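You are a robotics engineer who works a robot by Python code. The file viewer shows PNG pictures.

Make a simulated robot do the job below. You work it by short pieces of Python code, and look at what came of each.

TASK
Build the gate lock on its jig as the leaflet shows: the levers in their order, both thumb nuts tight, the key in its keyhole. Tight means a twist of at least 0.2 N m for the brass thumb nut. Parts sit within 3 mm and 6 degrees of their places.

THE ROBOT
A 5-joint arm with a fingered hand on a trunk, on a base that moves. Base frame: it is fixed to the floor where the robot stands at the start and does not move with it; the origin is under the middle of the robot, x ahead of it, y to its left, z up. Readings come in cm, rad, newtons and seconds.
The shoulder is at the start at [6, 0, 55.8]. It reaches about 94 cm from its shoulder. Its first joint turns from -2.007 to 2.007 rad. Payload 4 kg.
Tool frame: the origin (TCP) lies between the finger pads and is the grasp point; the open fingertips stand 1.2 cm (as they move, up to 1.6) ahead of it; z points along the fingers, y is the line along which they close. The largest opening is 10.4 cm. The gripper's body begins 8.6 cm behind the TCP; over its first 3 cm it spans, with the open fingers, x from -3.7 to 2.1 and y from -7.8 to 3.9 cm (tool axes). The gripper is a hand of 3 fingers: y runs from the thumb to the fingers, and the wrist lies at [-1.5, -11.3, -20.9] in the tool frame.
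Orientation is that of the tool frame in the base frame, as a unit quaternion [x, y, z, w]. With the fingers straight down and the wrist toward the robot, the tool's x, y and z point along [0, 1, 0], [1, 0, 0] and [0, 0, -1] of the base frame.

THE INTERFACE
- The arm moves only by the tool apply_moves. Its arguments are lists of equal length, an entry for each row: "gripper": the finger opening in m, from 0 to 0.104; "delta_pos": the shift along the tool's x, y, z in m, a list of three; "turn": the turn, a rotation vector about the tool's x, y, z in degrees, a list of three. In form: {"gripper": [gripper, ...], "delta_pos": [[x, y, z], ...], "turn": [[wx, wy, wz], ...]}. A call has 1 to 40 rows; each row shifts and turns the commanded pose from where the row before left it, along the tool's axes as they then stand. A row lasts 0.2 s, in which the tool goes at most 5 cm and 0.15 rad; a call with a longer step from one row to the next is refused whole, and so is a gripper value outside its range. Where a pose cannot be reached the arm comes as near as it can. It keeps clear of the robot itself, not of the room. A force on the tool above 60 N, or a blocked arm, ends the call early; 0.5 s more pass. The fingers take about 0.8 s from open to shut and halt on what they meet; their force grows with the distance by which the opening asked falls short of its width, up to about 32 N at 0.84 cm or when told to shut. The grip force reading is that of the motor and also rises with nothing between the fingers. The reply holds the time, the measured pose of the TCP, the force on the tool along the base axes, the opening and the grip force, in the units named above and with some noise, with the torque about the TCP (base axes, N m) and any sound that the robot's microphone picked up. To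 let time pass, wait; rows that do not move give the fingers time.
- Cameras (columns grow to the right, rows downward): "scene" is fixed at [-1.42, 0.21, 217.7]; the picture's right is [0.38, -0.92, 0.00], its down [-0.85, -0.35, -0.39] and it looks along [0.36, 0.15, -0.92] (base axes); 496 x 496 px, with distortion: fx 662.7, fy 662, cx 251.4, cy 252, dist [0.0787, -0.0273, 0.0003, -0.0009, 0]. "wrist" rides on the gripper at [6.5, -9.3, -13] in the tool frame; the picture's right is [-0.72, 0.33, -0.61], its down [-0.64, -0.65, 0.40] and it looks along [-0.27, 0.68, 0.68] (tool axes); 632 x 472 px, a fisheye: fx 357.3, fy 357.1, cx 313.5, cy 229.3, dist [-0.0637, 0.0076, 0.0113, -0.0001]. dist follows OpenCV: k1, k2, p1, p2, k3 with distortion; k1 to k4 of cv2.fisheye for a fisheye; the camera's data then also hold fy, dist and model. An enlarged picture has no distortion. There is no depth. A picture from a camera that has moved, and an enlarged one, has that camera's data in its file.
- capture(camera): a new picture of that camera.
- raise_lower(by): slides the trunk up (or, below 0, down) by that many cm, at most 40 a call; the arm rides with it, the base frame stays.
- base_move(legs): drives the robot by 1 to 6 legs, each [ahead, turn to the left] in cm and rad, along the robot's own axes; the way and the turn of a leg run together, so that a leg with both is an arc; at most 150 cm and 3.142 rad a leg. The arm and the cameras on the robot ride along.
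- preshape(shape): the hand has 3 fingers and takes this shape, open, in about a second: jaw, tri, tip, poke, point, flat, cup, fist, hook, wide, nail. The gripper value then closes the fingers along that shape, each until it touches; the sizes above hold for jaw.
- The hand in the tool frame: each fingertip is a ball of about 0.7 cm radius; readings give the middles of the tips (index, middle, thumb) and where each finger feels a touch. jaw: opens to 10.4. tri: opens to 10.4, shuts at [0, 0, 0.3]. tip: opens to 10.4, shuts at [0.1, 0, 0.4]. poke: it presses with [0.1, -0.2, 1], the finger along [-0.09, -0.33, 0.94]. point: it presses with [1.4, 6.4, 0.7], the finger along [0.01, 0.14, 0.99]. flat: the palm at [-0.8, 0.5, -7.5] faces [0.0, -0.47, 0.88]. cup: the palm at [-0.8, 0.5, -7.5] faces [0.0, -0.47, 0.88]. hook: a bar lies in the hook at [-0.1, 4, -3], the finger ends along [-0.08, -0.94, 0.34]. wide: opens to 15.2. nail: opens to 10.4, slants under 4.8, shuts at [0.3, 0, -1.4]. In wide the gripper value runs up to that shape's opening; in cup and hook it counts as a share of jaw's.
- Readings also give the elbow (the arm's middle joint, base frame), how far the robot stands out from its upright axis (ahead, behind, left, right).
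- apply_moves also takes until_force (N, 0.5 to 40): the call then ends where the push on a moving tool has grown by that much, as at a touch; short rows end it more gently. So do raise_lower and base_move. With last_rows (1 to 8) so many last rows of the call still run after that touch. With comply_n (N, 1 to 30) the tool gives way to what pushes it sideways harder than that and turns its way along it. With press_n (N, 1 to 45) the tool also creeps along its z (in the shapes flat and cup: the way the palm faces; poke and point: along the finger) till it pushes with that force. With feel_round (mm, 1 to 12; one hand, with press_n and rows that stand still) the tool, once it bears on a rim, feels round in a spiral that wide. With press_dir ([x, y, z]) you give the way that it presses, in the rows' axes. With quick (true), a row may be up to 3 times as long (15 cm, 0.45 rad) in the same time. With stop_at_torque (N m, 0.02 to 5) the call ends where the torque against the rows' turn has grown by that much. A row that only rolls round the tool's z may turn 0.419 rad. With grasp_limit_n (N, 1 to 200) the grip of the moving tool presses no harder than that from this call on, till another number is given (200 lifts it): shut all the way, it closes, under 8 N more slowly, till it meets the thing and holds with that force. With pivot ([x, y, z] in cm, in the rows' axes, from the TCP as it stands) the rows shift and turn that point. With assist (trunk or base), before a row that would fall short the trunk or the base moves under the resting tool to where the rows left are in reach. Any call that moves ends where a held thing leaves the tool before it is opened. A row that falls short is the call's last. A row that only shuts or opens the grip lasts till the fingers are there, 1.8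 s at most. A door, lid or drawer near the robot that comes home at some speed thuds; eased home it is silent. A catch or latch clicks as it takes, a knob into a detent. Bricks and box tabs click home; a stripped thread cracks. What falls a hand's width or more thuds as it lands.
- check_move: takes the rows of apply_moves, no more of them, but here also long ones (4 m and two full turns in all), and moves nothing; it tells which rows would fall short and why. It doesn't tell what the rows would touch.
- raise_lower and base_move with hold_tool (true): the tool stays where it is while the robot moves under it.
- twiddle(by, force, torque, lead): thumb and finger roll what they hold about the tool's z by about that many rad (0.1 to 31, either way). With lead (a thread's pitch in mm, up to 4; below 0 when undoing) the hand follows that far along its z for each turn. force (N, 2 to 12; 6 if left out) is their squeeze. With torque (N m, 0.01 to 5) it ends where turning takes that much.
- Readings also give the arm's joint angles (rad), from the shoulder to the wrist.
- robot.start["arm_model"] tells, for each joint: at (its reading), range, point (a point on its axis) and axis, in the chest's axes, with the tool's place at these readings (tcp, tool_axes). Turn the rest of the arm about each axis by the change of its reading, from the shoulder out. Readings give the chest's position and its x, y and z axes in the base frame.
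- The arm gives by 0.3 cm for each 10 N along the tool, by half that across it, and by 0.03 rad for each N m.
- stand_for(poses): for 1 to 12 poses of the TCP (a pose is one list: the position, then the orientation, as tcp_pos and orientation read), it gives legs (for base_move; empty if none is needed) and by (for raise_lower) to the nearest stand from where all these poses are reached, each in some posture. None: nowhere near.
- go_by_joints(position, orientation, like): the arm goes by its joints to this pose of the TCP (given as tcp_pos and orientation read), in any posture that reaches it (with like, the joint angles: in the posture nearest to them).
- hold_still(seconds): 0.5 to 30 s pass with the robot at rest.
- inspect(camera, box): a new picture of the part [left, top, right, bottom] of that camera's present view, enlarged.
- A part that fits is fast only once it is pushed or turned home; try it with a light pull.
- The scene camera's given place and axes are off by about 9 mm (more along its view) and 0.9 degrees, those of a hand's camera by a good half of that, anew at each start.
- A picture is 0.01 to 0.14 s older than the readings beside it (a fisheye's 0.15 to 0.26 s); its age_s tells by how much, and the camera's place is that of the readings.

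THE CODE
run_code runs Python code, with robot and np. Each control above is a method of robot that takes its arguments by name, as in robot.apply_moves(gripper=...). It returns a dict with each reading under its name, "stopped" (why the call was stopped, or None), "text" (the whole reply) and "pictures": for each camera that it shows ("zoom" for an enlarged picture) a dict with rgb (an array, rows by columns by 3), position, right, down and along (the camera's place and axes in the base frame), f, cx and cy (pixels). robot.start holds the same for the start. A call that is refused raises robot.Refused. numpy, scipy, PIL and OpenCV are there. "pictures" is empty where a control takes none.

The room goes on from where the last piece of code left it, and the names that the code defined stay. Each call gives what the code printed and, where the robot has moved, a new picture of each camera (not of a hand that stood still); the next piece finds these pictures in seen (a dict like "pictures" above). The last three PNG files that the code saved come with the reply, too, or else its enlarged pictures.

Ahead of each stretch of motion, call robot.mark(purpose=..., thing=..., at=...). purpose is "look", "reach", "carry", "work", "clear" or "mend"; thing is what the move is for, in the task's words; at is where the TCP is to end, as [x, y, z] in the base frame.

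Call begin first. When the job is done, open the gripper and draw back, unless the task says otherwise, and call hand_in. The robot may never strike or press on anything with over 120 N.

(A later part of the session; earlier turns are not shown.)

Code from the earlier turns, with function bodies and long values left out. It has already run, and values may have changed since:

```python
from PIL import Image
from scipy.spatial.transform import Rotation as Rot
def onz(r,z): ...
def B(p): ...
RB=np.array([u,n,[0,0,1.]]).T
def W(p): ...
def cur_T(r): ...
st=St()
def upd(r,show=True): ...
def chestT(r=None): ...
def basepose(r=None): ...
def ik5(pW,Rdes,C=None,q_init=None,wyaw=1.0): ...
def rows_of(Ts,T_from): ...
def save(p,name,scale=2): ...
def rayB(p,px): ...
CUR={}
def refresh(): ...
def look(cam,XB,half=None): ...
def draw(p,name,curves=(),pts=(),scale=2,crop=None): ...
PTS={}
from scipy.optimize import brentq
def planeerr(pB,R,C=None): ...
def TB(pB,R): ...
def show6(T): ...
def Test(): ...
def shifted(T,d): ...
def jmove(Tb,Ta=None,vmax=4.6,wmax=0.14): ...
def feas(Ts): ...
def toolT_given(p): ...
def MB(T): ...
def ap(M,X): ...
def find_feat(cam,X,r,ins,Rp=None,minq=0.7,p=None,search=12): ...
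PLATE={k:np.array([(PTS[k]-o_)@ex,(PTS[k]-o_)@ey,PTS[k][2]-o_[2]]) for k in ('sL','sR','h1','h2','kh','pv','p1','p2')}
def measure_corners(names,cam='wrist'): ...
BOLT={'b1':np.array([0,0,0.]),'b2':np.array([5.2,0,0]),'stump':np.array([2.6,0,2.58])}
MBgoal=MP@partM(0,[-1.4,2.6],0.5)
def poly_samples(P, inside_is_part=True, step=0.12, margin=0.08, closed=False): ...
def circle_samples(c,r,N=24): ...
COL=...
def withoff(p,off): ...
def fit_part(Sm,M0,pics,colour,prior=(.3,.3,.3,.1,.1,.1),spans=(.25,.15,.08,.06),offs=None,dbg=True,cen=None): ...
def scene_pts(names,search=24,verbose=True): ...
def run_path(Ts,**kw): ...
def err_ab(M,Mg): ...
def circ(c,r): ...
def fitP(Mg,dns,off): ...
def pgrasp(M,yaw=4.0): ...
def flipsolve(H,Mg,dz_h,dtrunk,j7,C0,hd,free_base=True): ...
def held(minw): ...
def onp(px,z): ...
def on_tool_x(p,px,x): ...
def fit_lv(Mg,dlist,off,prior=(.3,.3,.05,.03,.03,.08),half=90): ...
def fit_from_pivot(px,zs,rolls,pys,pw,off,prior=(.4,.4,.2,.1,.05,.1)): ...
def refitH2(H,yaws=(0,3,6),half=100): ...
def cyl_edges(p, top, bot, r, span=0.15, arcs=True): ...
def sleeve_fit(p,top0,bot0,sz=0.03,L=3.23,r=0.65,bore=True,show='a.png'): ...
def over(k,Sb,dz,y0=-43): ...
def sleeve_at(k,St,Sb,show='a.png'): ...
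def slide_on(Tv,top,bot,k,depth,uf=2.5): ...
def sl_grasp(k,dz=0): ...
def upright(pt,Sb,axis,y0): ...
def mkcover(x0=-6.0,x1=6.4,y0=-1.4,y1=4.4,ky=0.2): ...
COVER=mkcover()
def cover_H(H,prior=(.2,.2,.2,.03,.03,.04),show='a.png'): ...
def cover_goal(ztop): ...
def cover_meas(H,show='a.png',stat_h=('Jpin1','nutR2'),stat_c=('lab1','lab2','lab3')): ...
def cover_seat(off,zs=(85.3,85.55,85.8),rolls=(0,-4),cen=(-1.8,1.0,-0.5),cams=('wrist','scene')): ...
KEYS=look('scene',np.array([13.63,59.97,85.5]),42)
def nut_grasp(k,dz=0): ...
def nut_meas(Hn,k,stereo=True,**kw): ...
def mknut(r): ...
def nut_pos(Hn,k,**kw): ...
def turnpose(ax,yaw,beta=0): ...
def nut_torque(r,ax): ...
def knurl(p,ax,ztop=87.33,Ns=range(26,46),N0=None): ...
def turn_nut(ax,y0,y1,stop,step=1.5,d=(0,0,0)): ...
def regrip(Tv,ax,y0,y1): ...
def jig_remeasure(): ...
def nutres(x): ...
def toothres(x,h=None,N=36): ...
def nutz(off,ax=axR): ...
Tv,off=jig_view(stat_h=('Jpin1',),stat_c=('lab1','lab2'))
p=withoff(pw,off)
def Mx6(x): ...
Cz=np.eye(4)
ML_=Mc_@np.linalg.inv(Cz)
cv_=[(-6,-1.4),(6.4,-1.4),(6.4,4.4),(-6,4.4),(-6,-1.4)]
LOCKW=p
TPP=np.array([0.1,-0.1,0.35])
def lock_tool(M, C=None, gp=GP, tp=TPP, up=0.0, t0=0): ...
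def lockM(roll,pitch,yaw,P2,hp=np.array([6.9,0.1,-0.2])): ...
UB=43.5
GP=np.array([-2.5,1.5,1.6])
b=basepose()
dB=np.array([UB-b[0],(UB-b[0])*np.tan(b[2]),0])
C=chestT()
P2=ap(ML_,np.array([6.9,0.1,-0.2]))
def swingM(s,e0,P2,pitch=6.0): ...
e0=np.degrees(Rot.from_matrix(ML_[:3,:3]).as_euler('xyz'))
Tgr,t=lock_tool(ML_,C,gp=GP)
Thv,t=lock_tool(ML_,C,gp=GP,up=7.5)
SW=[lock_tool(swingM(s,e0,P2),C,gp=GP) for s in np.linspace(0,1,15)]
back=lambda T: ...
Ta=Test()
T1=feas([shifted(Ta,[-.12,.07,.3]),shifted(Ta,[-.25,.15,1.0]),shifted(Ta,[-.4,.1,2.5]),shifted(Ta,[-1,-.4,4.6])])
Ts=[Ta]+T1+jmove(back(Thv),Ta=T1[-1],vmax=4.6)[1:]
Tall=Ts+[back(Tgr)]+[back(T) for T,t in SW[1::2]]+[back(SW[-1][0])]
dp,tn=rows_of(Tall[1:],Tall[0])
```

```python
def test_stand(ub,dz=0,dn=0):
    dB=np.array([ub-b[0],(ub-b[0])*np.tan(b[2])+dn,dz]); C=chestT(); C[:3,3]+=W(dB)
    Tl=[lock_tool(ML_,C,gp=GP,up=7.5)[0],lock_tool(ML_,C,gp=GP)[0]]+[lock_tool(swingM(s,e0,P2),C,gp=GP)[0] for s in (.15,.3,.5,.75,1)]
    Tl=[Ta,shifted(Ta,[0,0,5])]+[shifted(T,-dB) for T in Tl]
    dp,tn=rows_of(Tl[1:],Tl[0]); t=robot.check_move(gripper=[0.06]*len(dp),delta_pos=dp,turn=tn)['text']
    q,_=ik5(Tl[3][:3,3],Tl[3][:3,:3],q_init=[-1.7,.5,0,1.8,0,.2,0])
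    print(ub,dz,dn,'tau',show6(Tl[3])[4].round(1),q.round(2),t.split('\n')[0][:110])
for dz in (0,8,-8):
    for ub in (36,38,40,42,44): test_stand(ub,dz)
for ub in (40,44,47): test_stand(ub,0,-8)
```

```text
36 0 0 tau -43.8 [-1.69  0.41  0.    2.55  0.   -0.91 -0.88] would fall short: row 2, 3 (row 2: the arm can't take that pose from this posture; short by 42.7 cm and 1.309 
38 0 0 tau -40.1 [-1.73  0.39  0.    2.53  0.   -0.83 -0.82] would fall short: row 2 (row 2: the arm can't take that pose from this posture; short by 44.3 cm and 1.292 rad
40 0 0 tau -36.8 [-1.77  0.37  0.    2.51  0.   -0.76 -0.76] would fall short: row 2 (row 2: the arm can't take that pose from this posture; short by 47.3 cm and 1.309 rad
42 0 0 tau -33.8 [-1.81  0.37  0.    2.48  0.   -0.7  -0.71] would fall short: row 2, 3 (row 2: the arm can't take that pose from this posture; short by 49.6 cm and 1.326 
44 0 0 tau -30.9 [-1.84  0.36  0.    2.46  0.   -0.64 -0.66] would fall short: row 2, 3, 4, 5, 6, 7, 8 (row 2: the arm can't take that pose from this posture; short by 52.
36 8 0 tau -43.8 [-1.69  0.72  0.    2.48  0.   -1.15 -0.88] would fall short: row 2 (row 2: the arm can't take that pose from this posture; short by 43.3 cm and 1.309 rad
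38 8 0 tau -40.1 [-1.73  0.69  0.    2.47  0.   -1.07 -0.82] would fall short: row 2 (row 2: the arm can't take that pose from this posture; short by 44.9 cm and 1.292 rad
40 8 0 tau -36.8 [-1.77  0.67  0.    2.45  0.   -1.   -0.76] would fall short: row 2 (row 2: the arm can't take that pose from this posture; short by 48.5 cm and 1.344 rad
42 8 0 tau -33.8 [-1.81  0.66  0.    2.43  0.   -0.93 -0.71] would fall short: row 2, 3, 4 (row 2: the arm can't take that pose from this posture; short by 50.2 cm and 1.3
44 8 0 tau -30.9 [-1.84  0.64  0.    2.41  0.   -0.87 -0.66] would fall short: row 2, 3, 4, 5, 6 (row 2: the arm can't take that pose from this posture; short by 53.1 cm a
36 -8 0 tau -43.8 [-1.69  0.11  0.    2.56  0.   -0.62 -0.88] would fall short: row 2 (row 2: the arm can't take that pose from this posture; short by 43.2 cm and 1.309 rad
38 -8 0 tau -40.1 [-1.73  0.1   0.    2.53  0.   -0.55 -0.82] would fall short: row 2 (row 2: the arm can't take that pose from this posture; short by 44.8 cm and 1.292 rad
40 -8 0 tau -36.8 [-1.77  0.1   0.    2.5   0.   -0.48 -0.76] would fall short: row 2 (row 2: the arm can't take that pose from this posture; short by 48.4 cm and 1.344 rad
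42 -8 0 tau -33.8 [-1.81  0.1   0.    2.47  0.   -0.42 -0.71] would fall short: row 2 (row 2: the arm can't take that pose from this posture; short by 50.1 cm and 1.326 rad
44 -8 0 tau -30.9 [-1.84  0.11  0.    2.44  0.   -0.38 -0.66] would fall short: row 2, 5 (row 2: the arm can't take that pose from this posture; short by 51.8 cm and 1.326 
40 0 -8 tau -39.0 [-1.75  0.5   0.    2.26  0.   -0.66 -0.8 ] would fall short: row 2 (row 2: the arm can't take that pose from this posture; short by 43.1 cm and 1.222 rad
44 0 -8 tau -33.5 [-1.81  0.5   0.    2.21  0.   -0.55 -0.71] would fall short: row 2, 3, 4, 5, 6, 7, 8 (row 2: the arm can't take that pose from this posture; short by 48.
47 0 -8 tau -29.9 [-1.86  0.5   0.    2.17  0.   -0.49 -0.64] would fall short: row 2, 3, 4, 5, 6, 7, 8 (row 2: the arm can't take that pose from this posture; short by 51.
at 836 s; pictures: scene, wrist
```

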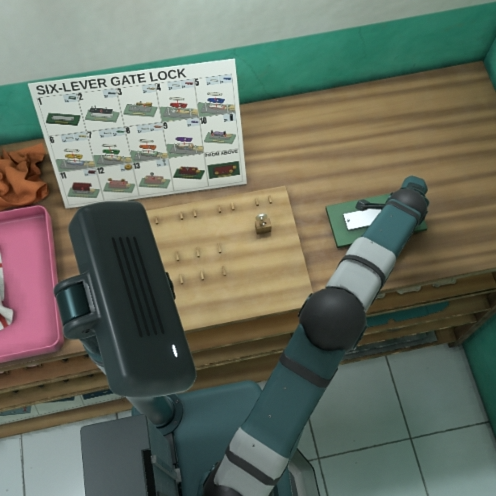

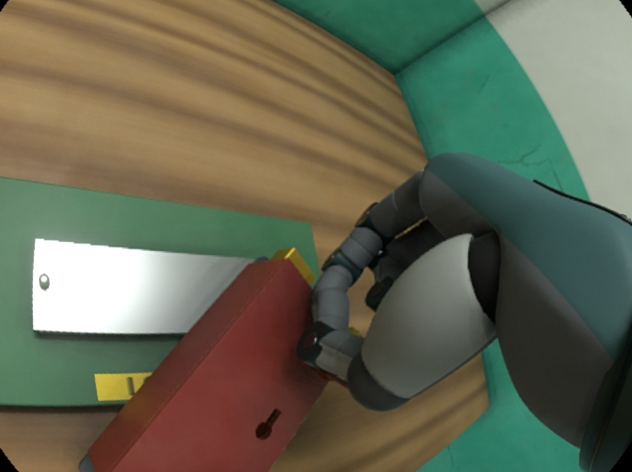

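```python
UB=40.0
b=basepose(); dB=np.array([UB-b[0],(UB-b[0])*np.tan(b[2]),0]); C=chestT(); C[:3,3]+=W(dB)
Thv,t=lock_tool(ML_,C,gp=GP,up=8.0)
Ta=Test()
T1=feas([shifted(Ta,[-.12,.07,.3]),shifted(Ta,[-.25,.15,1.0]),shifted(Ta,[-.4,.1,2.5]),shifted(Ta,[-1,-.4,5.0])])
Ts=[Ta]+T1+jmove(shifted(Thv,-dB),Ta=T1[-1],vmax=4.5)[1:]
robot.mark(purpose='mend',thing='gate lock',at=Thv[:3,3].tolist())
r=run_path(Ts,grip=0.0,settle=1)
r=upd(robot.preshape(shape='tip')); st.grip=0.104
print(r['fingertips'])
refresh(); ps=look('scene',np.array([40,54,83.]),55); save(ps,'a.png',2)
```

```text
t 843.8 tcpB [-9.46 49.57 91.04] ytb [ 44.88 -36.82 -10.24] F [0.31 0.63 0.2 ] w 0.01 gf 23.7 base [-8.19  5.24] -0.79 stop None
    fingertips: [[0.51, 0.13, -1.49], [-0.85, -0.21, -5.65], [0.17, -0.51, -1.71]] | joints allow a turn about the tool's z of: [0.0, 0.0]
t 844.8 tcpB [-9.48 49.57 91.05] ytb [ 44.87 -36.68 -10.22] F [ 0.7   0.49 -0.2 ] w 9.42 gf 0.1 base [-8.2   5.23] -0.78 stop None
    fingertips: [[-0.05, 5.53, 0.33], [-0.88, -0.27, -4.96], [-0.04, -5.51, 0.3]]
[[-0.05, 5.53, 0.33], [-0.88, -0.27, -4.96], [-0.04, -5.51, 0.3]]
at 845 s; pictures: scene, wrist, a.png
```

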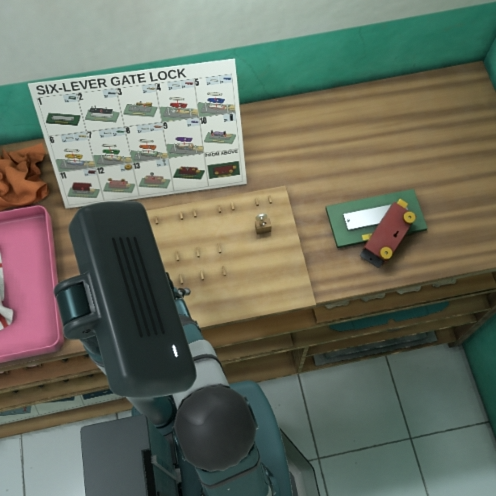

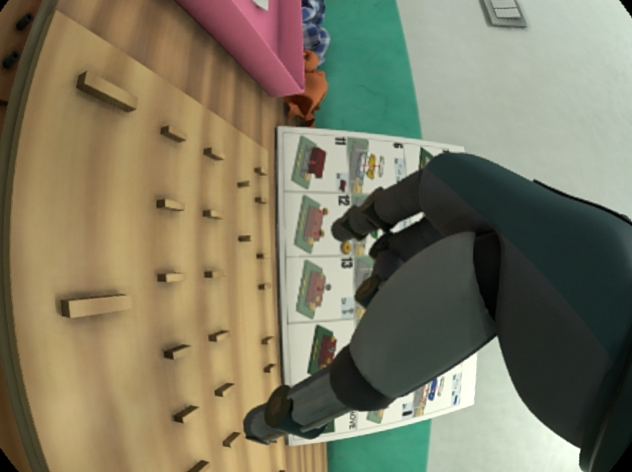

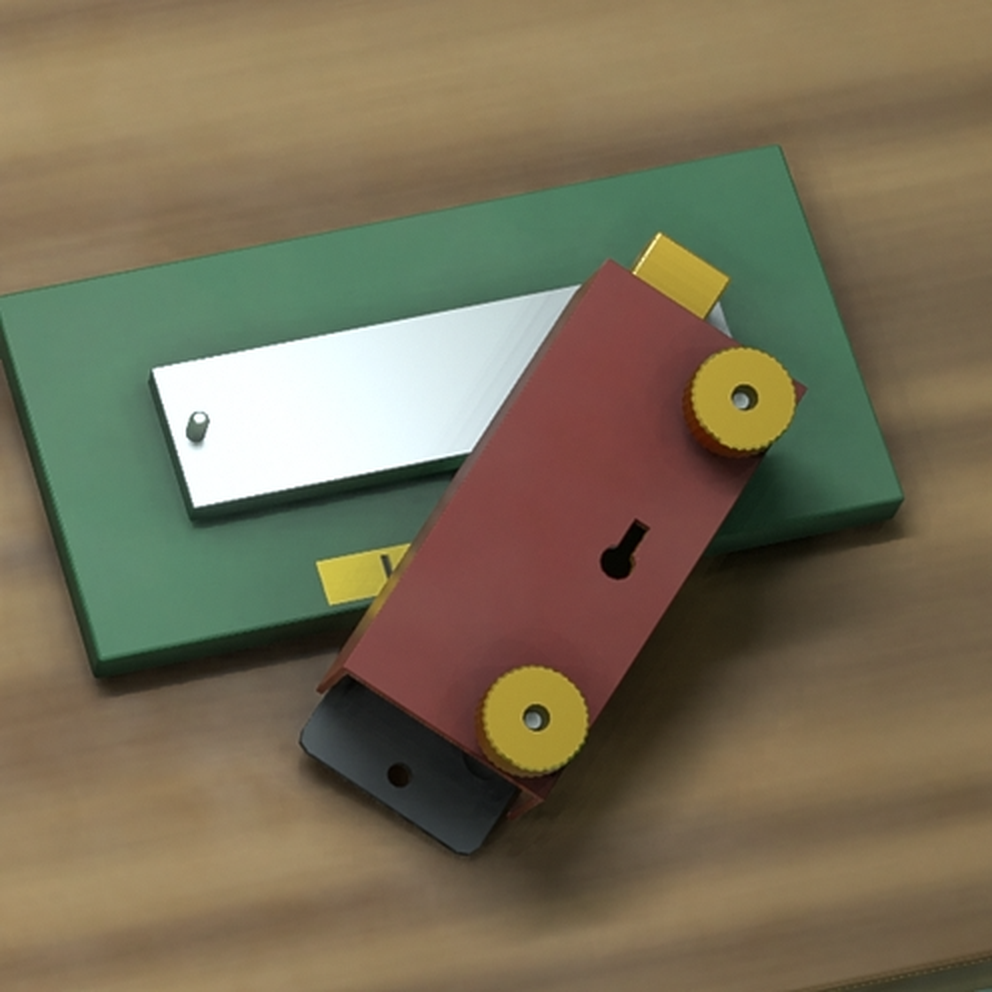

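```python
LOCKS=ps; oldP=dict(PTS)
for k,p_,px in measure_corners(('lab1','lab2'),cam='scene'):
    X=onz(rayB(p_,px),PTS[k][2]); print(k,X,(X-PTS[k])[:2]); PTS[k]=X
for k,X in scene_pts(['Jpin1'],search=12).items(): PTS[k]=X
PTS['lab3']=oldP['lab3']+(PTS['lab2']-oldP['lab2'])
# riser corners by two views
ms=[]; Tv_old=Tv
pwr=dict(LOCKW); dj=PTS['lab1']-oldP['lab1']; print('jig moved',dj)
for nm,a,c in (('rFL',(83,489),(193,509)),('rBL',(138,172),(152,368))):
    o1,d1=rayB(pwr,np.array(a)/2-.25); o2,d2=rayB(ps,np.array(c)/2-.25); o1=o1+dj
    A_=np.c_[d1,-d2]; t=np.linalg.lstsq(A_,o2-o1,rcond=None)[0]; print(nm,o1+t[0]*d1,o2+t[1]*d2,'on z',onz((o2,d2),82.0))
# lock
fs={}
for k,X,rr in (('nutL',(-4.8,0,5.01),.32),('nutR',(4.8,0,5.01),.32),('h1',(-6.5,1.5,0),.3)):
    f=find_feat('scene',ap(ML_,np.array(X,float))+dj,rr,0,search=12,minq=0.4)
    if f: print(k,onz(rayB(f[0],f[1]),ap(ML_,np.array(X,float))[2])-ap(ML_,np.array(X,float)),f[3]); fs[k]=(np.array(X,float),f[0],f[1])
Mc_,E=fit_part(COVER,ML_@Cz,[ps],COL['cover'],prior=(.3,.3,.1,.02,.02,.05)); M2=Mc_@np.linalg.inv(Cz); print('h2',ap(M2,PLATE['h2']),'h1',ap(M2,PLATE['h1']))
draw(ps,'a.png',curves=[ap(M2,np.array([(a,b_,z) for a,b_ in cv_])) for z in (3.48,)]+[ap(M2,circ(np.array([x,0,5.01]),1.3)) for x in (-4.8,4.8)]+[circ(PTS['Jpin1'],.2),ap(M2,circ(PLATE['h1'],.3)),ap(M2,np.array([(-7.2,-1.1,0),(7.6,-1.1,0),(7.6,4.1,0),(-7.2,4.1,0),(-7.2,-1.1,0)]))],scale=2)
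print(BOLT[:,:3].min(0),BOLT[:,:3].max(0),MBgoal)
```

```text
lab1 [35.54 54.02 81.22] [ 0.21 -0.03]
lab2 [35.54 52.81 81.22] [ 0.2  -0.03]
   Jpin1 (array([33.28, 57.74, 82.87]), array([ 0.2 , -0.04]))
jig moved [ 0.21 -0.03  0.  ]
rFL [32.75 55.82 81.76] [32.76 55.81 81.76] on z [32.7  55.71 82.  ]
rBL [32.71 59.74 81.97] [32.71 59.73 81.96] on z [32.7  59.72 82.  ]
nutL [ 0.18 -0.16  0.  ] 0.95
nutR [ 0.18 -0.08  0.  ] 0.925
h1 [ 0.27 -0.2   0.  ] 0.8
  edges [151] of 241 inl 0.99 med 0.24 pos [41.88 50.9  84.84] rot [ 9.56 -8.88 44.03]
h2 [46.69 56.49 82.53] h1 [36.19 48.26 80.69]
Traceback (most recent call last):
  File "code284", line 19, in <module>
    print(BOLT[:,:3].min(0),BOLT[:,:3].max(0),MBgoal)
          ~~~~^^^^^^
KeyError: (slice(None, None, None), slice(None, 3, None))
at 848 s; pictures: a.png
```

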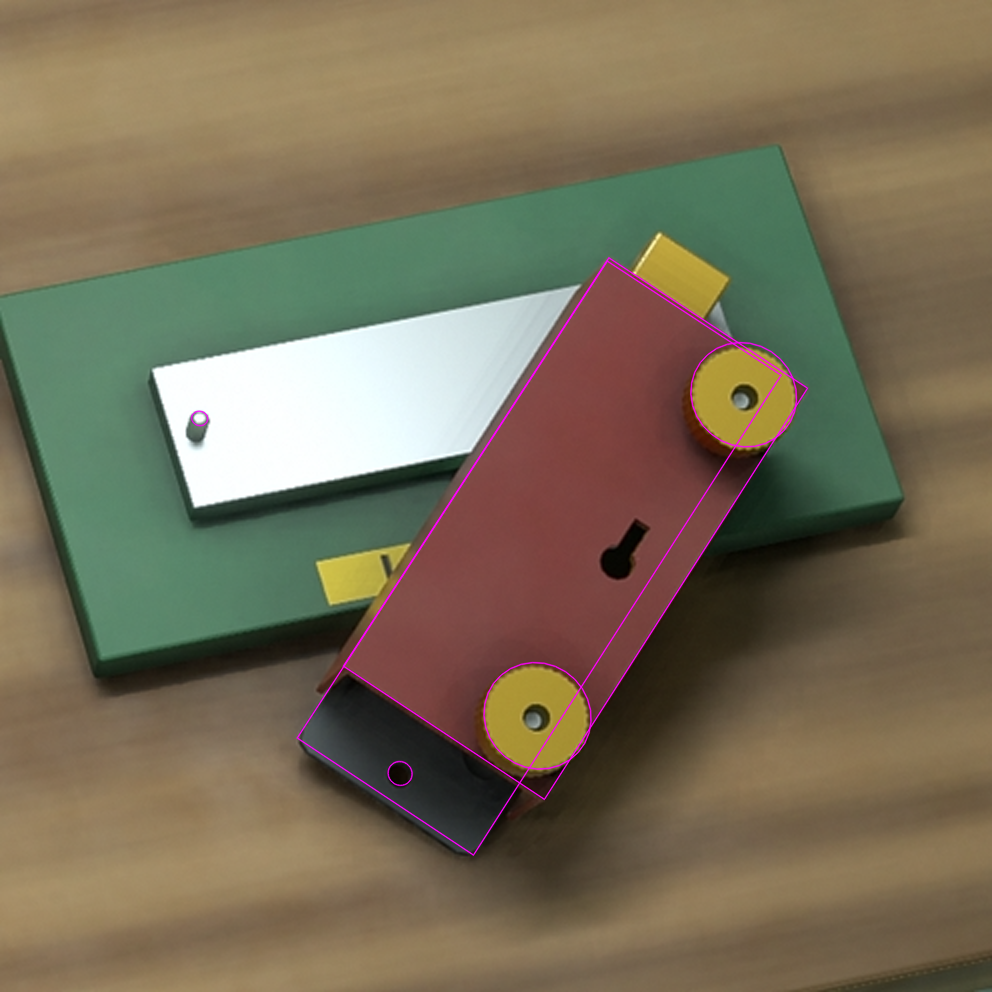

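```python
print(BOLT,MBgoal,sep='\n')
Mi_=np.linalg.inv(M2)
for a in ((660,234),(729,280)):
    o,d=rayB(ps,np.array(a)/2-.25); o=ap(Mi_,o); d=Mi_[:3,:3]@d
    print([ (o+d*(z-o[2])/d[2]).round(2) for z in (0.8,1.0,1.2,1.5,2.0)])
Mi_=np.linalg.inv(ML_)
for a in ((1008,187),(1062,258)):
    o,d=rayB(LOCKW,np.array(a)/2-.25); o=ap(Mi_,o); d=Mi_[:3,:3]@d
    print([ (o+d*(z-o[2])/d[2]).round(2) for z in (0.8,1.0,1.2,1.5,2.0)])
print(KEYS['rgb'].shape)
```

```text
{'b1': array([0., 0., 0.]), 'b2': array([5.2, 0. , 0. ]), 'stump': array([2.6 , 0.  , 2.58])}
[[ 1.   -0.01  0.   38.04]
 [ 0.01  1.    0.   59.  ]
 [ 0.    0.    1.   82.82]
 [ 0.    0.    0.    1.  ]]
[array([8.66, 3.42, 0.8 ]), array([8.58, 3.43, 1.  ]), array([8.51, 3.45, 1.2 ]), array([8.39, 3.48, 1.5 ]), array([8.2 , 3.52, 2.  ])]
[array([8.64, 1.35, 0.8 ]), array([8.57, 1.37, 1.  ]), array([8.49, 1.39, 1.2 ]), array([8.37, 1.42, 1.5 ]), array([8.18, 1.47, 2.  ])]
[array([8.87, 3.31, 0.8 ]), array([8.72, 3.41, 1.  ]), array([8.57, 3.5 , 1.2 ]), array([8.34, 3.65, 1.5 ]), array([7.97, 3.89, 2.  ])]
[array([8.99, 1.12, 0.8 ]), array([8.84, 1.25, 1.  ]), array([8.68, 1.37, 1.2 ]), array([8.46, 1.56, 1.5 ]), array([8.08, 1.88, 2.  ])]
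(496, 496, 3)
at 848 s; pictures: none, as the robot has not moved
```

```python
ML2=M2.copy()
r=upd(robot.base_move(legs=[[47.8,0.010]]))
refresh()
save(CUR['wrist'],'a.png',2)
Tgr,t=lock_tool(ML2,None,gp=GP); print(show6(Tgr),t,show6(Test()))
```

```text
t 853.1 tcpB [39.   48.86 91.11] ytb [ 44.73 -36.82 -10.17] F [0.04 0.58 0.7 ] w 9.81 gf 0.0 base [39.9   4.38] -1.0 stop None
    fingertips: [[-0.06, 5.8, 0.18], [-0.83, -0.37, -4.66], [0.0, -5.96, 0.17]]
[ 38.92  50.57  83.21  45.52 -37.96  -9.45] -28.963847997032854 [ 39.01  48.83  91.11  44.63 -36.69 -10.26]
at 854 s; pictures: scene, wrist, a.png
```

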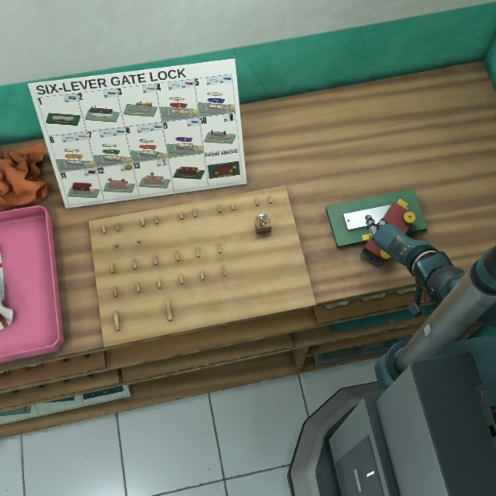

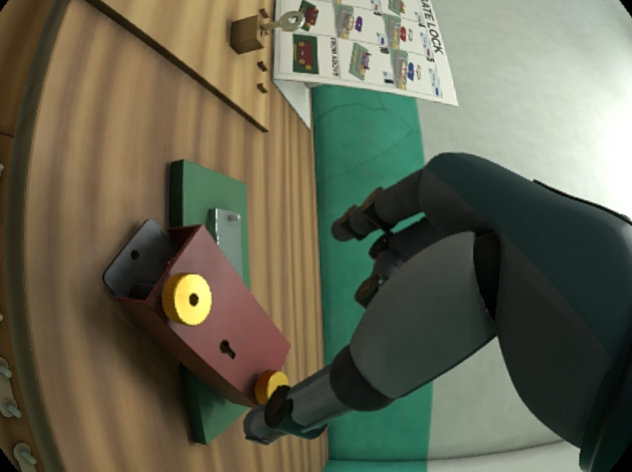

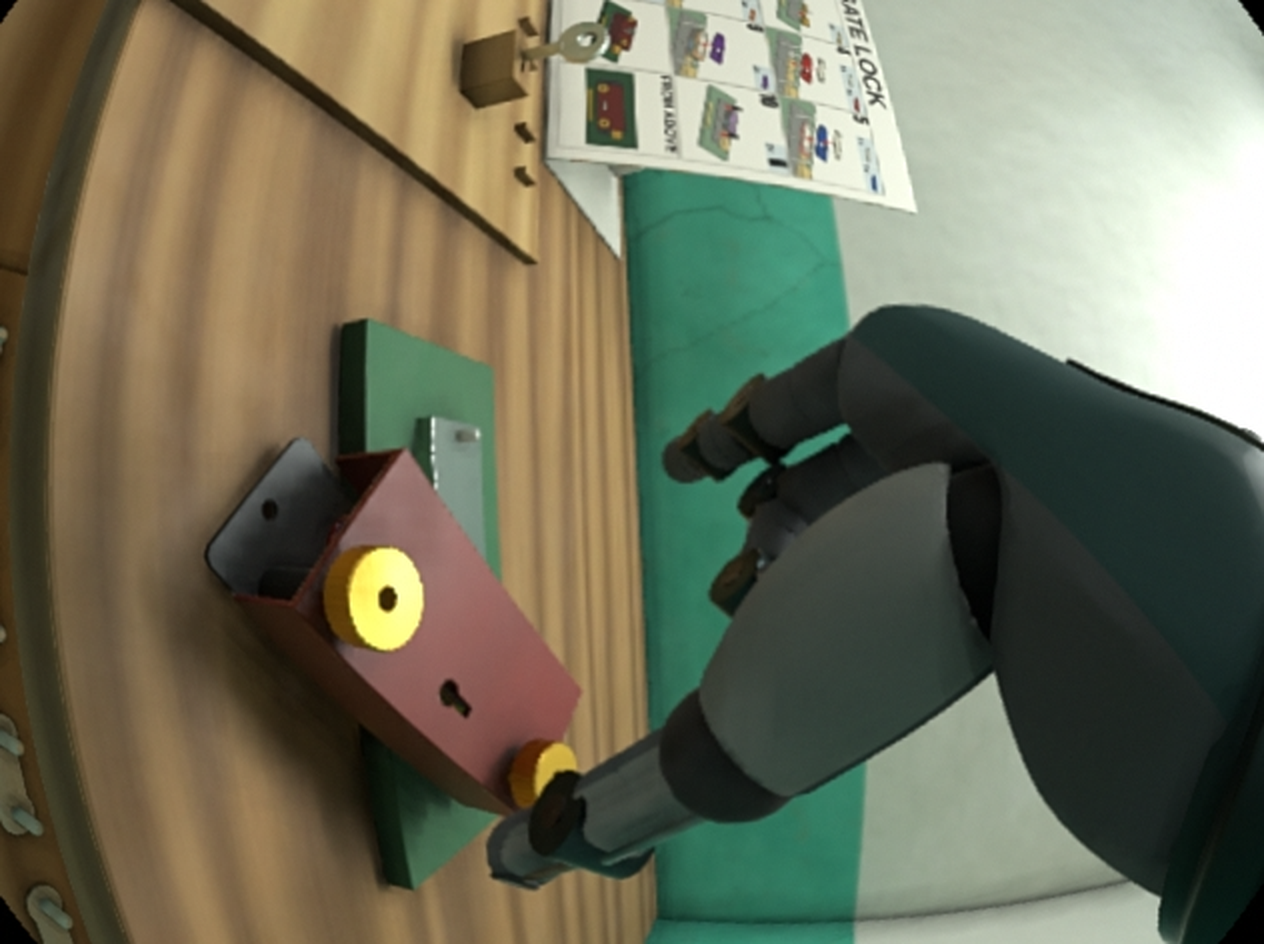

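```python
def lock_fit(M0,half=130,cen=(-1,1.5,2.5),prior=(.4,.4,.3,.02,.02,.03),off=None,name='a.png',scene=False):
    refresh(); p=withoff(look('wrist',ap(M0,np.array(cen,float)),half),off); pics=[p]
    if scene: pics.append(look('scene',ap(M0,np.array([0,1.5,3.])),42))
    Mc_,E=fit_part(LOCK,M0@Cz,pics,None,prior=prior,spans=(.35,.2,.1,.06)); M=Mc_@np.linalg.inv(Cz)
    draw(p,name,curves=[ap(M,np.array([(a,b_,3.48) for a,b_ in cv_]))]+[ap(M,circ(np.array([x,0,5.01]),rr)) for x in (-4.8,4.8) for rr in (1.21,.32)]+[circ(PTS['Jpin1'],.2),ap(M,circ(PLATE['h1'],.3)),ap(M,np.array([(-7.2,-1.1,0),(-7.2,4.1,0)]))],pts=[q for e in E[:1] for q in e[2]],scale=2)
    print('  h1',ap(M,PLATE['h1']),'h2',ap(M,PLATE['h2'])); return M,p
def lift_s(S,z): S=np.array(S,float); S[:,2]=z; return S
Sedge=np.array(poly_samples([(-6,-1.4),(6.4,-1.4),(6.4,4.4),(-6,4.4)],step=0.2,margin=0.2,closed=True))
Sedge=Sedge[(np.hypot(np.abs(Sedge[:,0])-4.8,Sedge[:,1])>2.0)]
LOCK=np.vstack([Sedge,[s for s in circle_samples((0,.2),.42,24) if s[0]<0.3],lift_s(circle_samples((-4.8,0),.32,20),1.53),lift_s(circle_samples((-6.5,1.5),.3,20),-3.48)])
M3,p=lock_fit(ML2)
Tv=toolT_given(CUR['wrist']); print(show6(Tv))
p2=look('wrist',ap(M3,np.array([-6,1.5,1.5])),50); im=np.clip((p2['rgb']/255.)**0.55*255,0,255).astype(np.uint8); Image.fromarray(im).resize((1264,1264),Image.LANCZOS).save('b.png')
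```

```text
edges [178] of 186 inl 1.0 med 0.24 pos [41.9  50.86 84.83] rot [ 9.54 -9.15 43.87]
  h1 [36.21 48.25 80.65] h2 [46.73 56.45 82.56]
[ 39.08  48.81  91.07  44.73 -36.71 -10.2 ]
at 857 s; pictures: a.png, b.png
```

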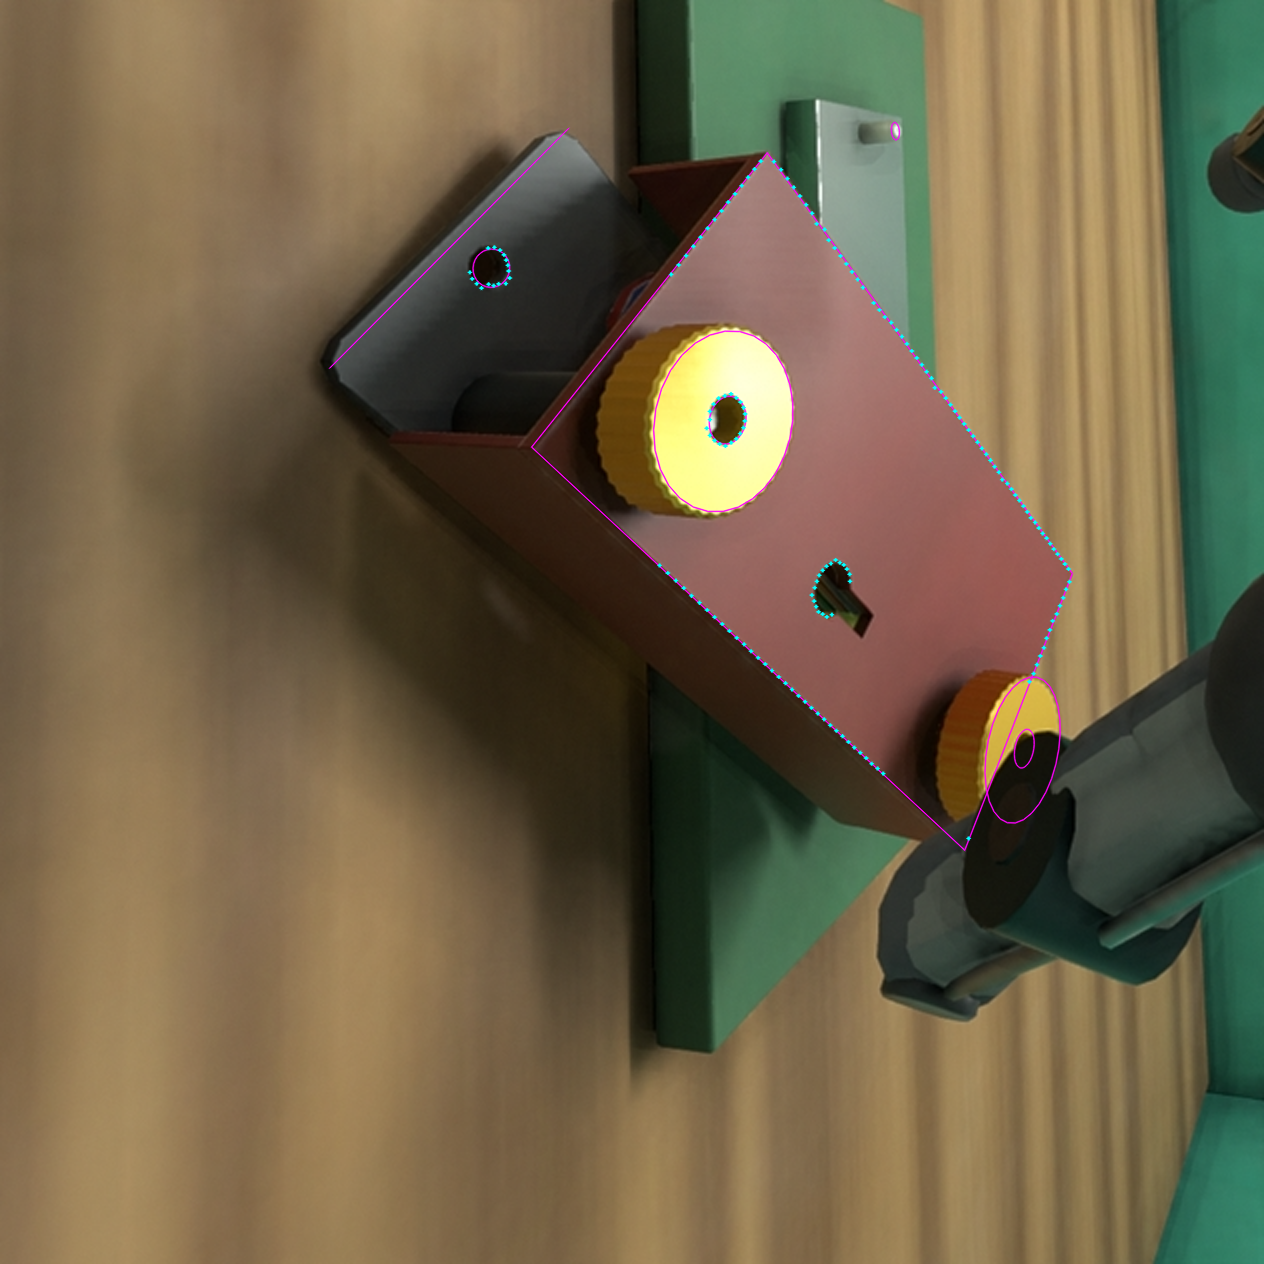

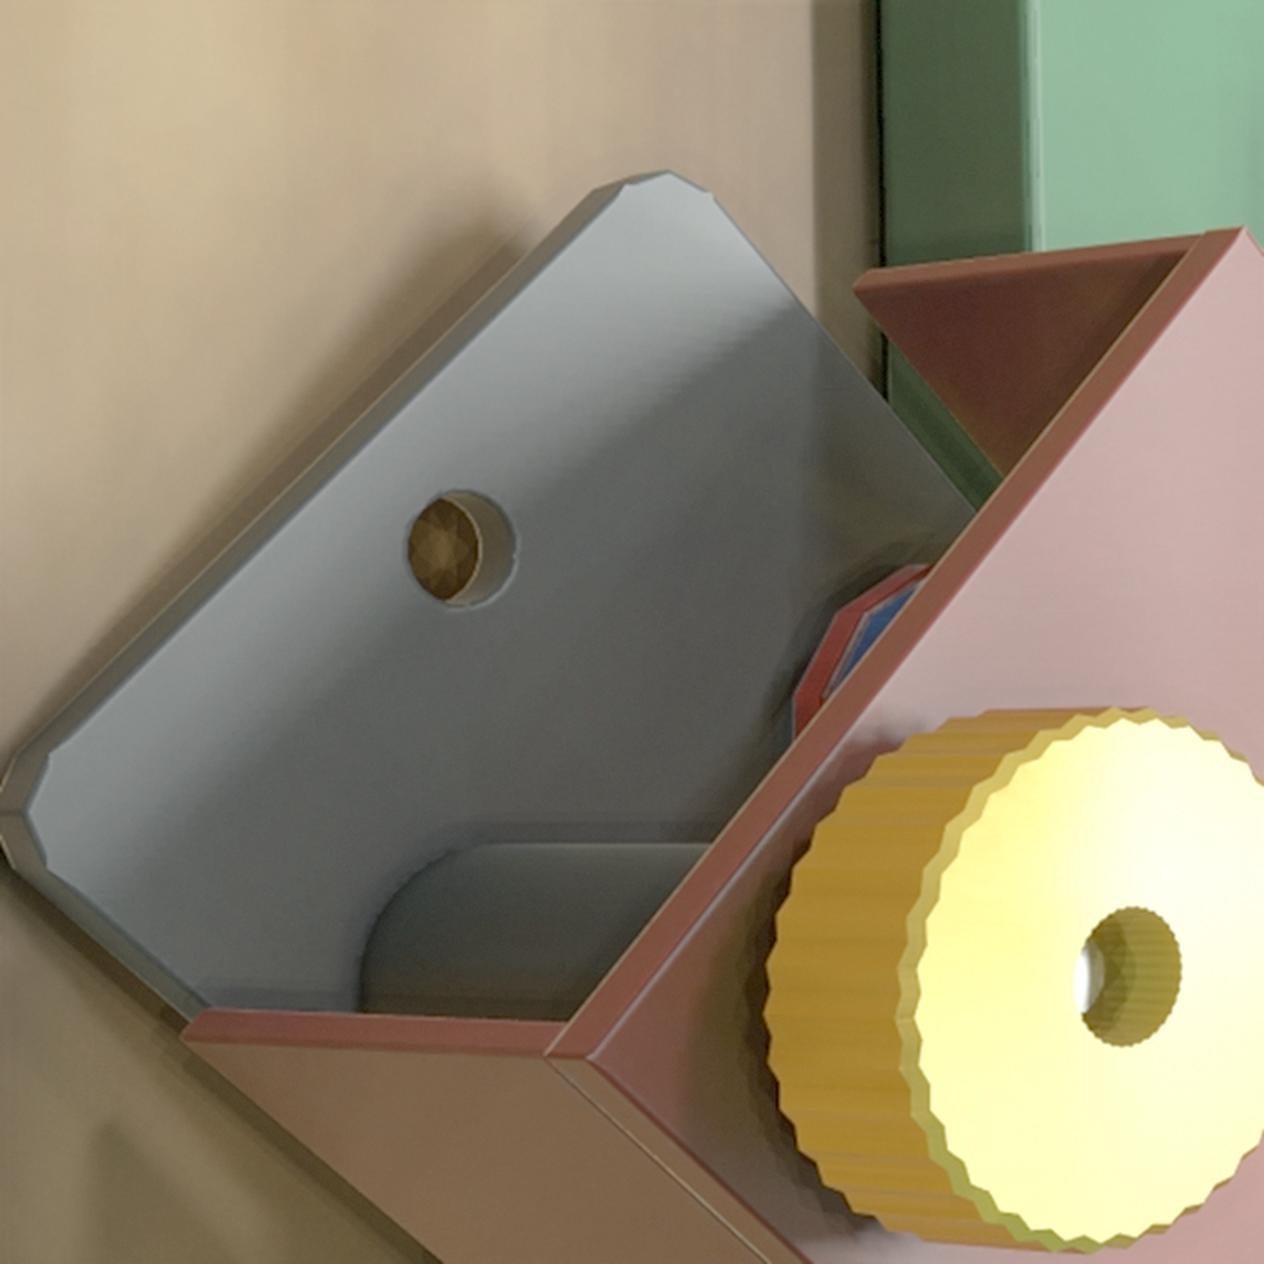

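```python
Mi_=np.linalg.inv(M3)
for a in ((390,438),(630,170)):
    o,d=rayB(p,np.array(a)/2-.25); o=ap(Mi_,o); d=Mi_[:3,:3]@d; print('wall foot',o+d*(-6-o[0])/d[0])
GP=np.array([-2.6,1.5,1.8]); TPP=np.array([0.1,-0.15,0.3])
ltool=lambda M,up=0.0: lock_tool(M,None,gp=GP,tp=TPP,up=up)[0]
q,Ta=ik5(Tv[:3,3],Tv[:3,:3]); Ta[:3,3]=Tv[:3,3]
Ts=[Ta]+[ltool(M3,up) for up in (7.2,6.2,5.1,4.0,3.0,2.1,1.3,0.7,0.25,0)]
print(show6(Ts[1]),show6(Ts[-1]))
robot.mark(purpose='mend',thing='gate lock',at=Ts[-1][:3,3].tolist())
r=run_path(Ts,grip=0.076,settle=2,until_force=5)
M4,p=lock_fit(M3,half=150); Tv=toolT_given(CUR['wrist']); print(show6(Tv))
print('tips in lock',ap(np.linalg.inv(M4)@MB(Tv),np.array(r['fingertips'])))
```

```text
wall foot [-6.   -1.38  0.31]
wall foot [-6.    4.34  0.25]
[ 38.86  48.86  90.36  45.4  -37.15  -9.42] [ 38.85  50.5   83.35  45.4  -37.64  -9.42]
t 862.2 tcpB [38.72 50.59 83.42] ytb [ 45.4  -37.26  -9.51] F [-0.23 -0.33 -1.  ] w 7.33 gf 0.0 base [39.91  4.38] -1.01 stop None
    mean force: [-0.28, -0.3, 0.03] | fingertips: [[-0.03, 4.51, 0.39], [-0.83, -0.37, -4.66], [-0.02, -4.57, 0.25]] | joints allow a turn about the tool's z of: [0.0, 0.0]
  edges [95] of 186 inl 0.99 med 0.4 pos [41.93 50.95 84.81] rot [ 9.51 -8.97 43.98]
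  h1 [36.24 48.32 80.65] h2 [46.75 56.54 82.51]
[ 38.82  50.57  83.22  45.52 -37.21  -9.39]
tips in lock [[-2.51  6.17  1.68]
 [-4.18  1.29  6.51]
 [-2.58 -2.91  1.8 ]]
at 862 s; pictures: scene, wrist, a.png
```

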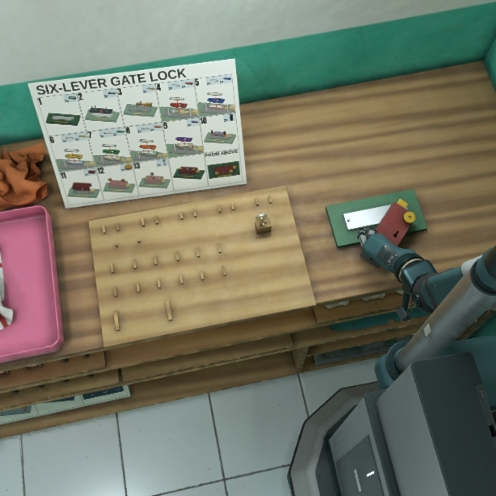

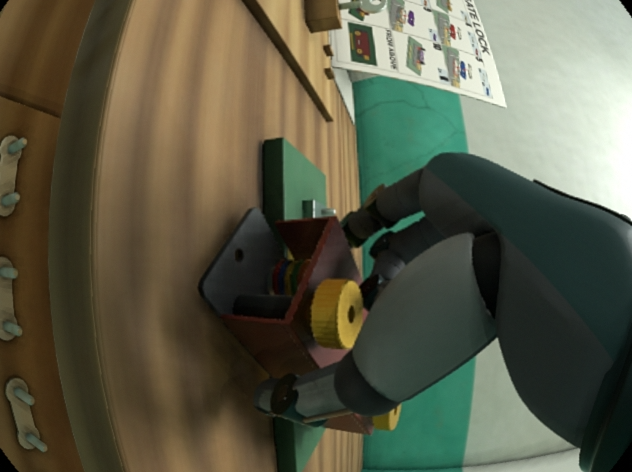

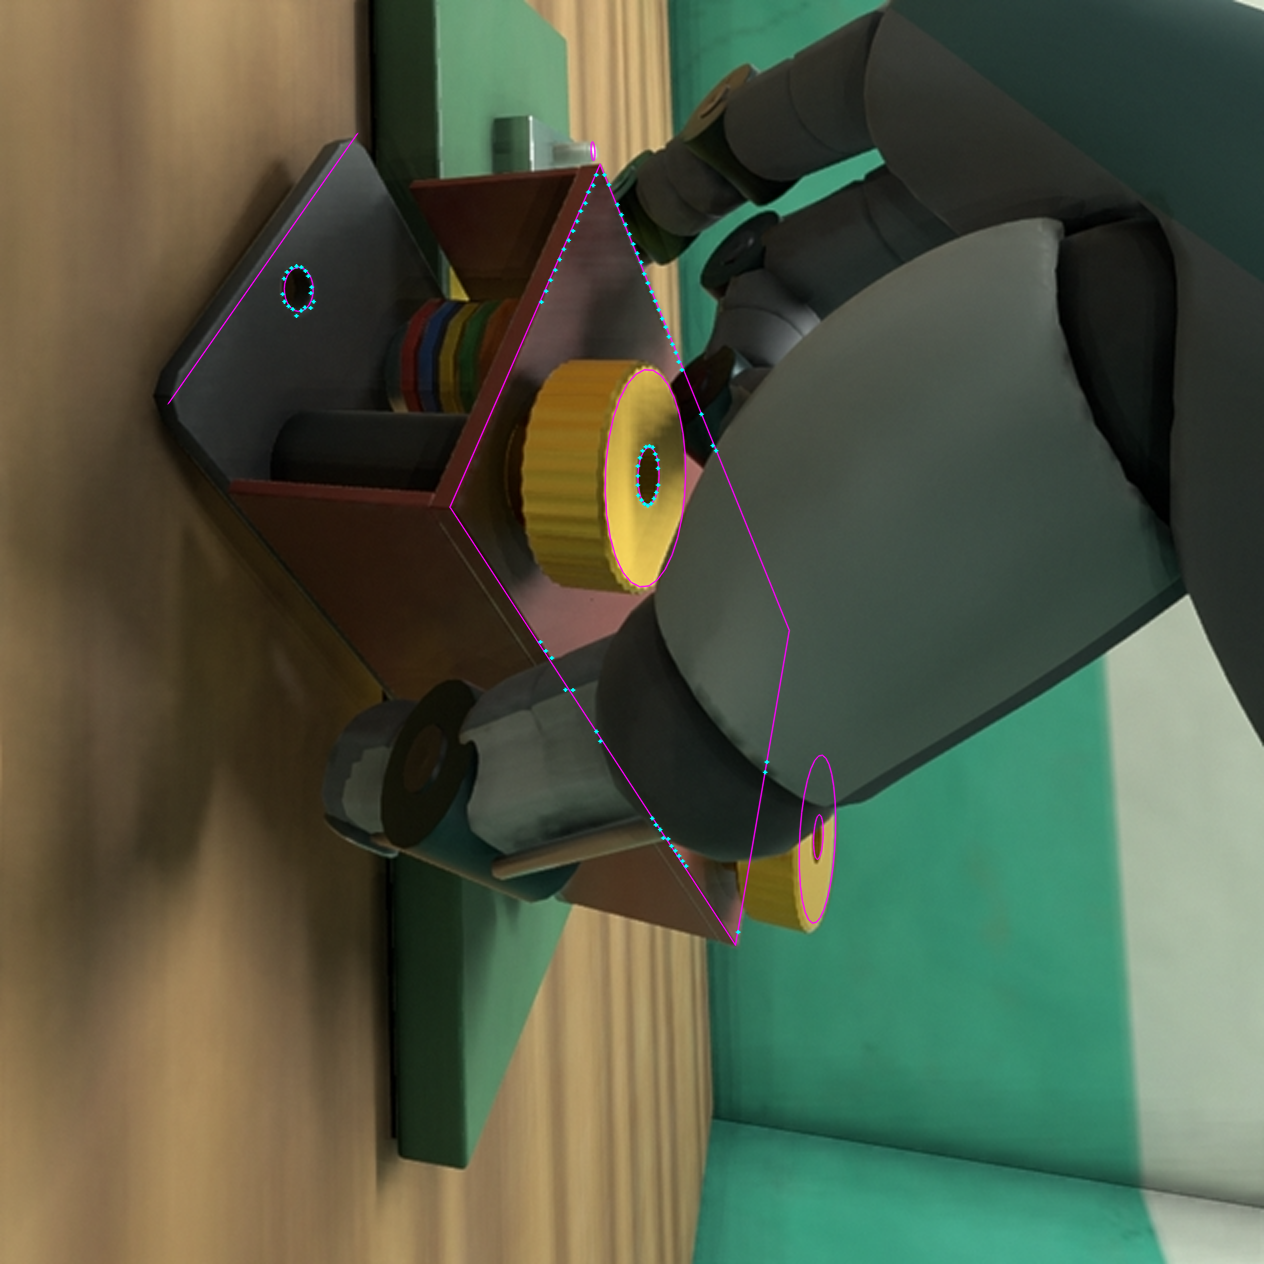

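```python
r=robot.apply_moves(gripper=[0.0]*3,delta_pos=[[0,0,0]]*3,turn=[[0,0,0]]*3,grasp_limit_n=26); st.grip=0.0; upd(r)
M5,p=lock_fit(M4,half=150,prior=(.2,.2,.2,.02,.02,.02)); Tv=toolT_given(CUR['wrist']); print(show6(Tv))
tl=ap(np.linalg.inv(M5)@MB(Tv),np.array(r['fingertips'])); print('tips in lock',tl)
tt=np.array(r['fingertips'])[[0,2]].mean(0); GPh=tl[[0,2]].mean(0); print(tt,GPh)
e0=np.degrees(Rot.from_matrix(M5[:3,:3]).as_euler('xyz')); P20=ap(M5,np.array([6.9,0.1,-0.17])); P21=np.r_[P20[:2],82.22]
def swingM(s):
    k=min(1,s/0.3); k=k*(2-k)*0.5+k*0.5
    return lockM(e0[0]*(1-k),e0[1]+(6.0-e0[1])*k,e0[2]+(0.7-e0[2])*s,P20+(P21-P20)*k,hp=np.array([6.9,0.1,-0.17]))
htool=lambda M: lock_tool(M,None,gp=GPh,tp=tt)[0]
if r['grip_width']>4.4 and r.get('touch') and r['touch'][0] and r['touch'][2]:
    Ts=[htool(swingM(s)) for s in (0,.02,.05,.09,.14,.19,.25,.31,.37,.43)]
    robot.mark(purpose='mend',thing='gate lock',at=htool(swingM(1))[:3,3].tolist())
    r=run_path(Ts,grip=0.0,settle=2,until_force=18)
    print(r['fingertips'],r.get('touch'))
    M6,p=lock_fit(swingM(.43),half=150,prior=(.3,.3,.3,.04,.04,.04)); Tv=toolT_given(CUR['wrist']); print(show6(Tv),show6(Ts[-1]))
    print('tips in lock',ap(np.linalg.inv(M6)@MB(Tv),np.array(r['fingertips'])))
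```

```text
t 864.1 tcpB [38.63 50.29 83.57] ytb [ 45.4  -37.26  -9.51] F [-2.72 -2.02  2.7 ] w 4.7 gf 25.7 base [39.88  4.36] -0.99 stop None
    mean force: [-2.44, 0.43, 1.78] | fingertips: [[-0.12, 2.92, 0.36], [-0.91, -0.3, -4.97], [-0.06, -3.21, 0.32]] | joints allow a turn about the tool's z of: [0.0, 0.0]
  edges [72] of 186 inl 1.0 med 0.39 pos [41.66 50.97 84.83] rot [ 8.52 -8.75 43.18]
  h1 [35.97 48.37 80.66] h2 [46.6  56.45 82.5 ]
[ 38.7   50.31  83.64  45.47 -37.42  -9.42]
tips in lock [[-2.53  4.34  2.28]
 [-4.33  0.99  7.28]
 [-2.52 -1.79  2.17]]
[-0.09 -0.15  0.34] [-2.52  1.28  2.22]
at 865 s; pictures: scene, wrist, a.png
```

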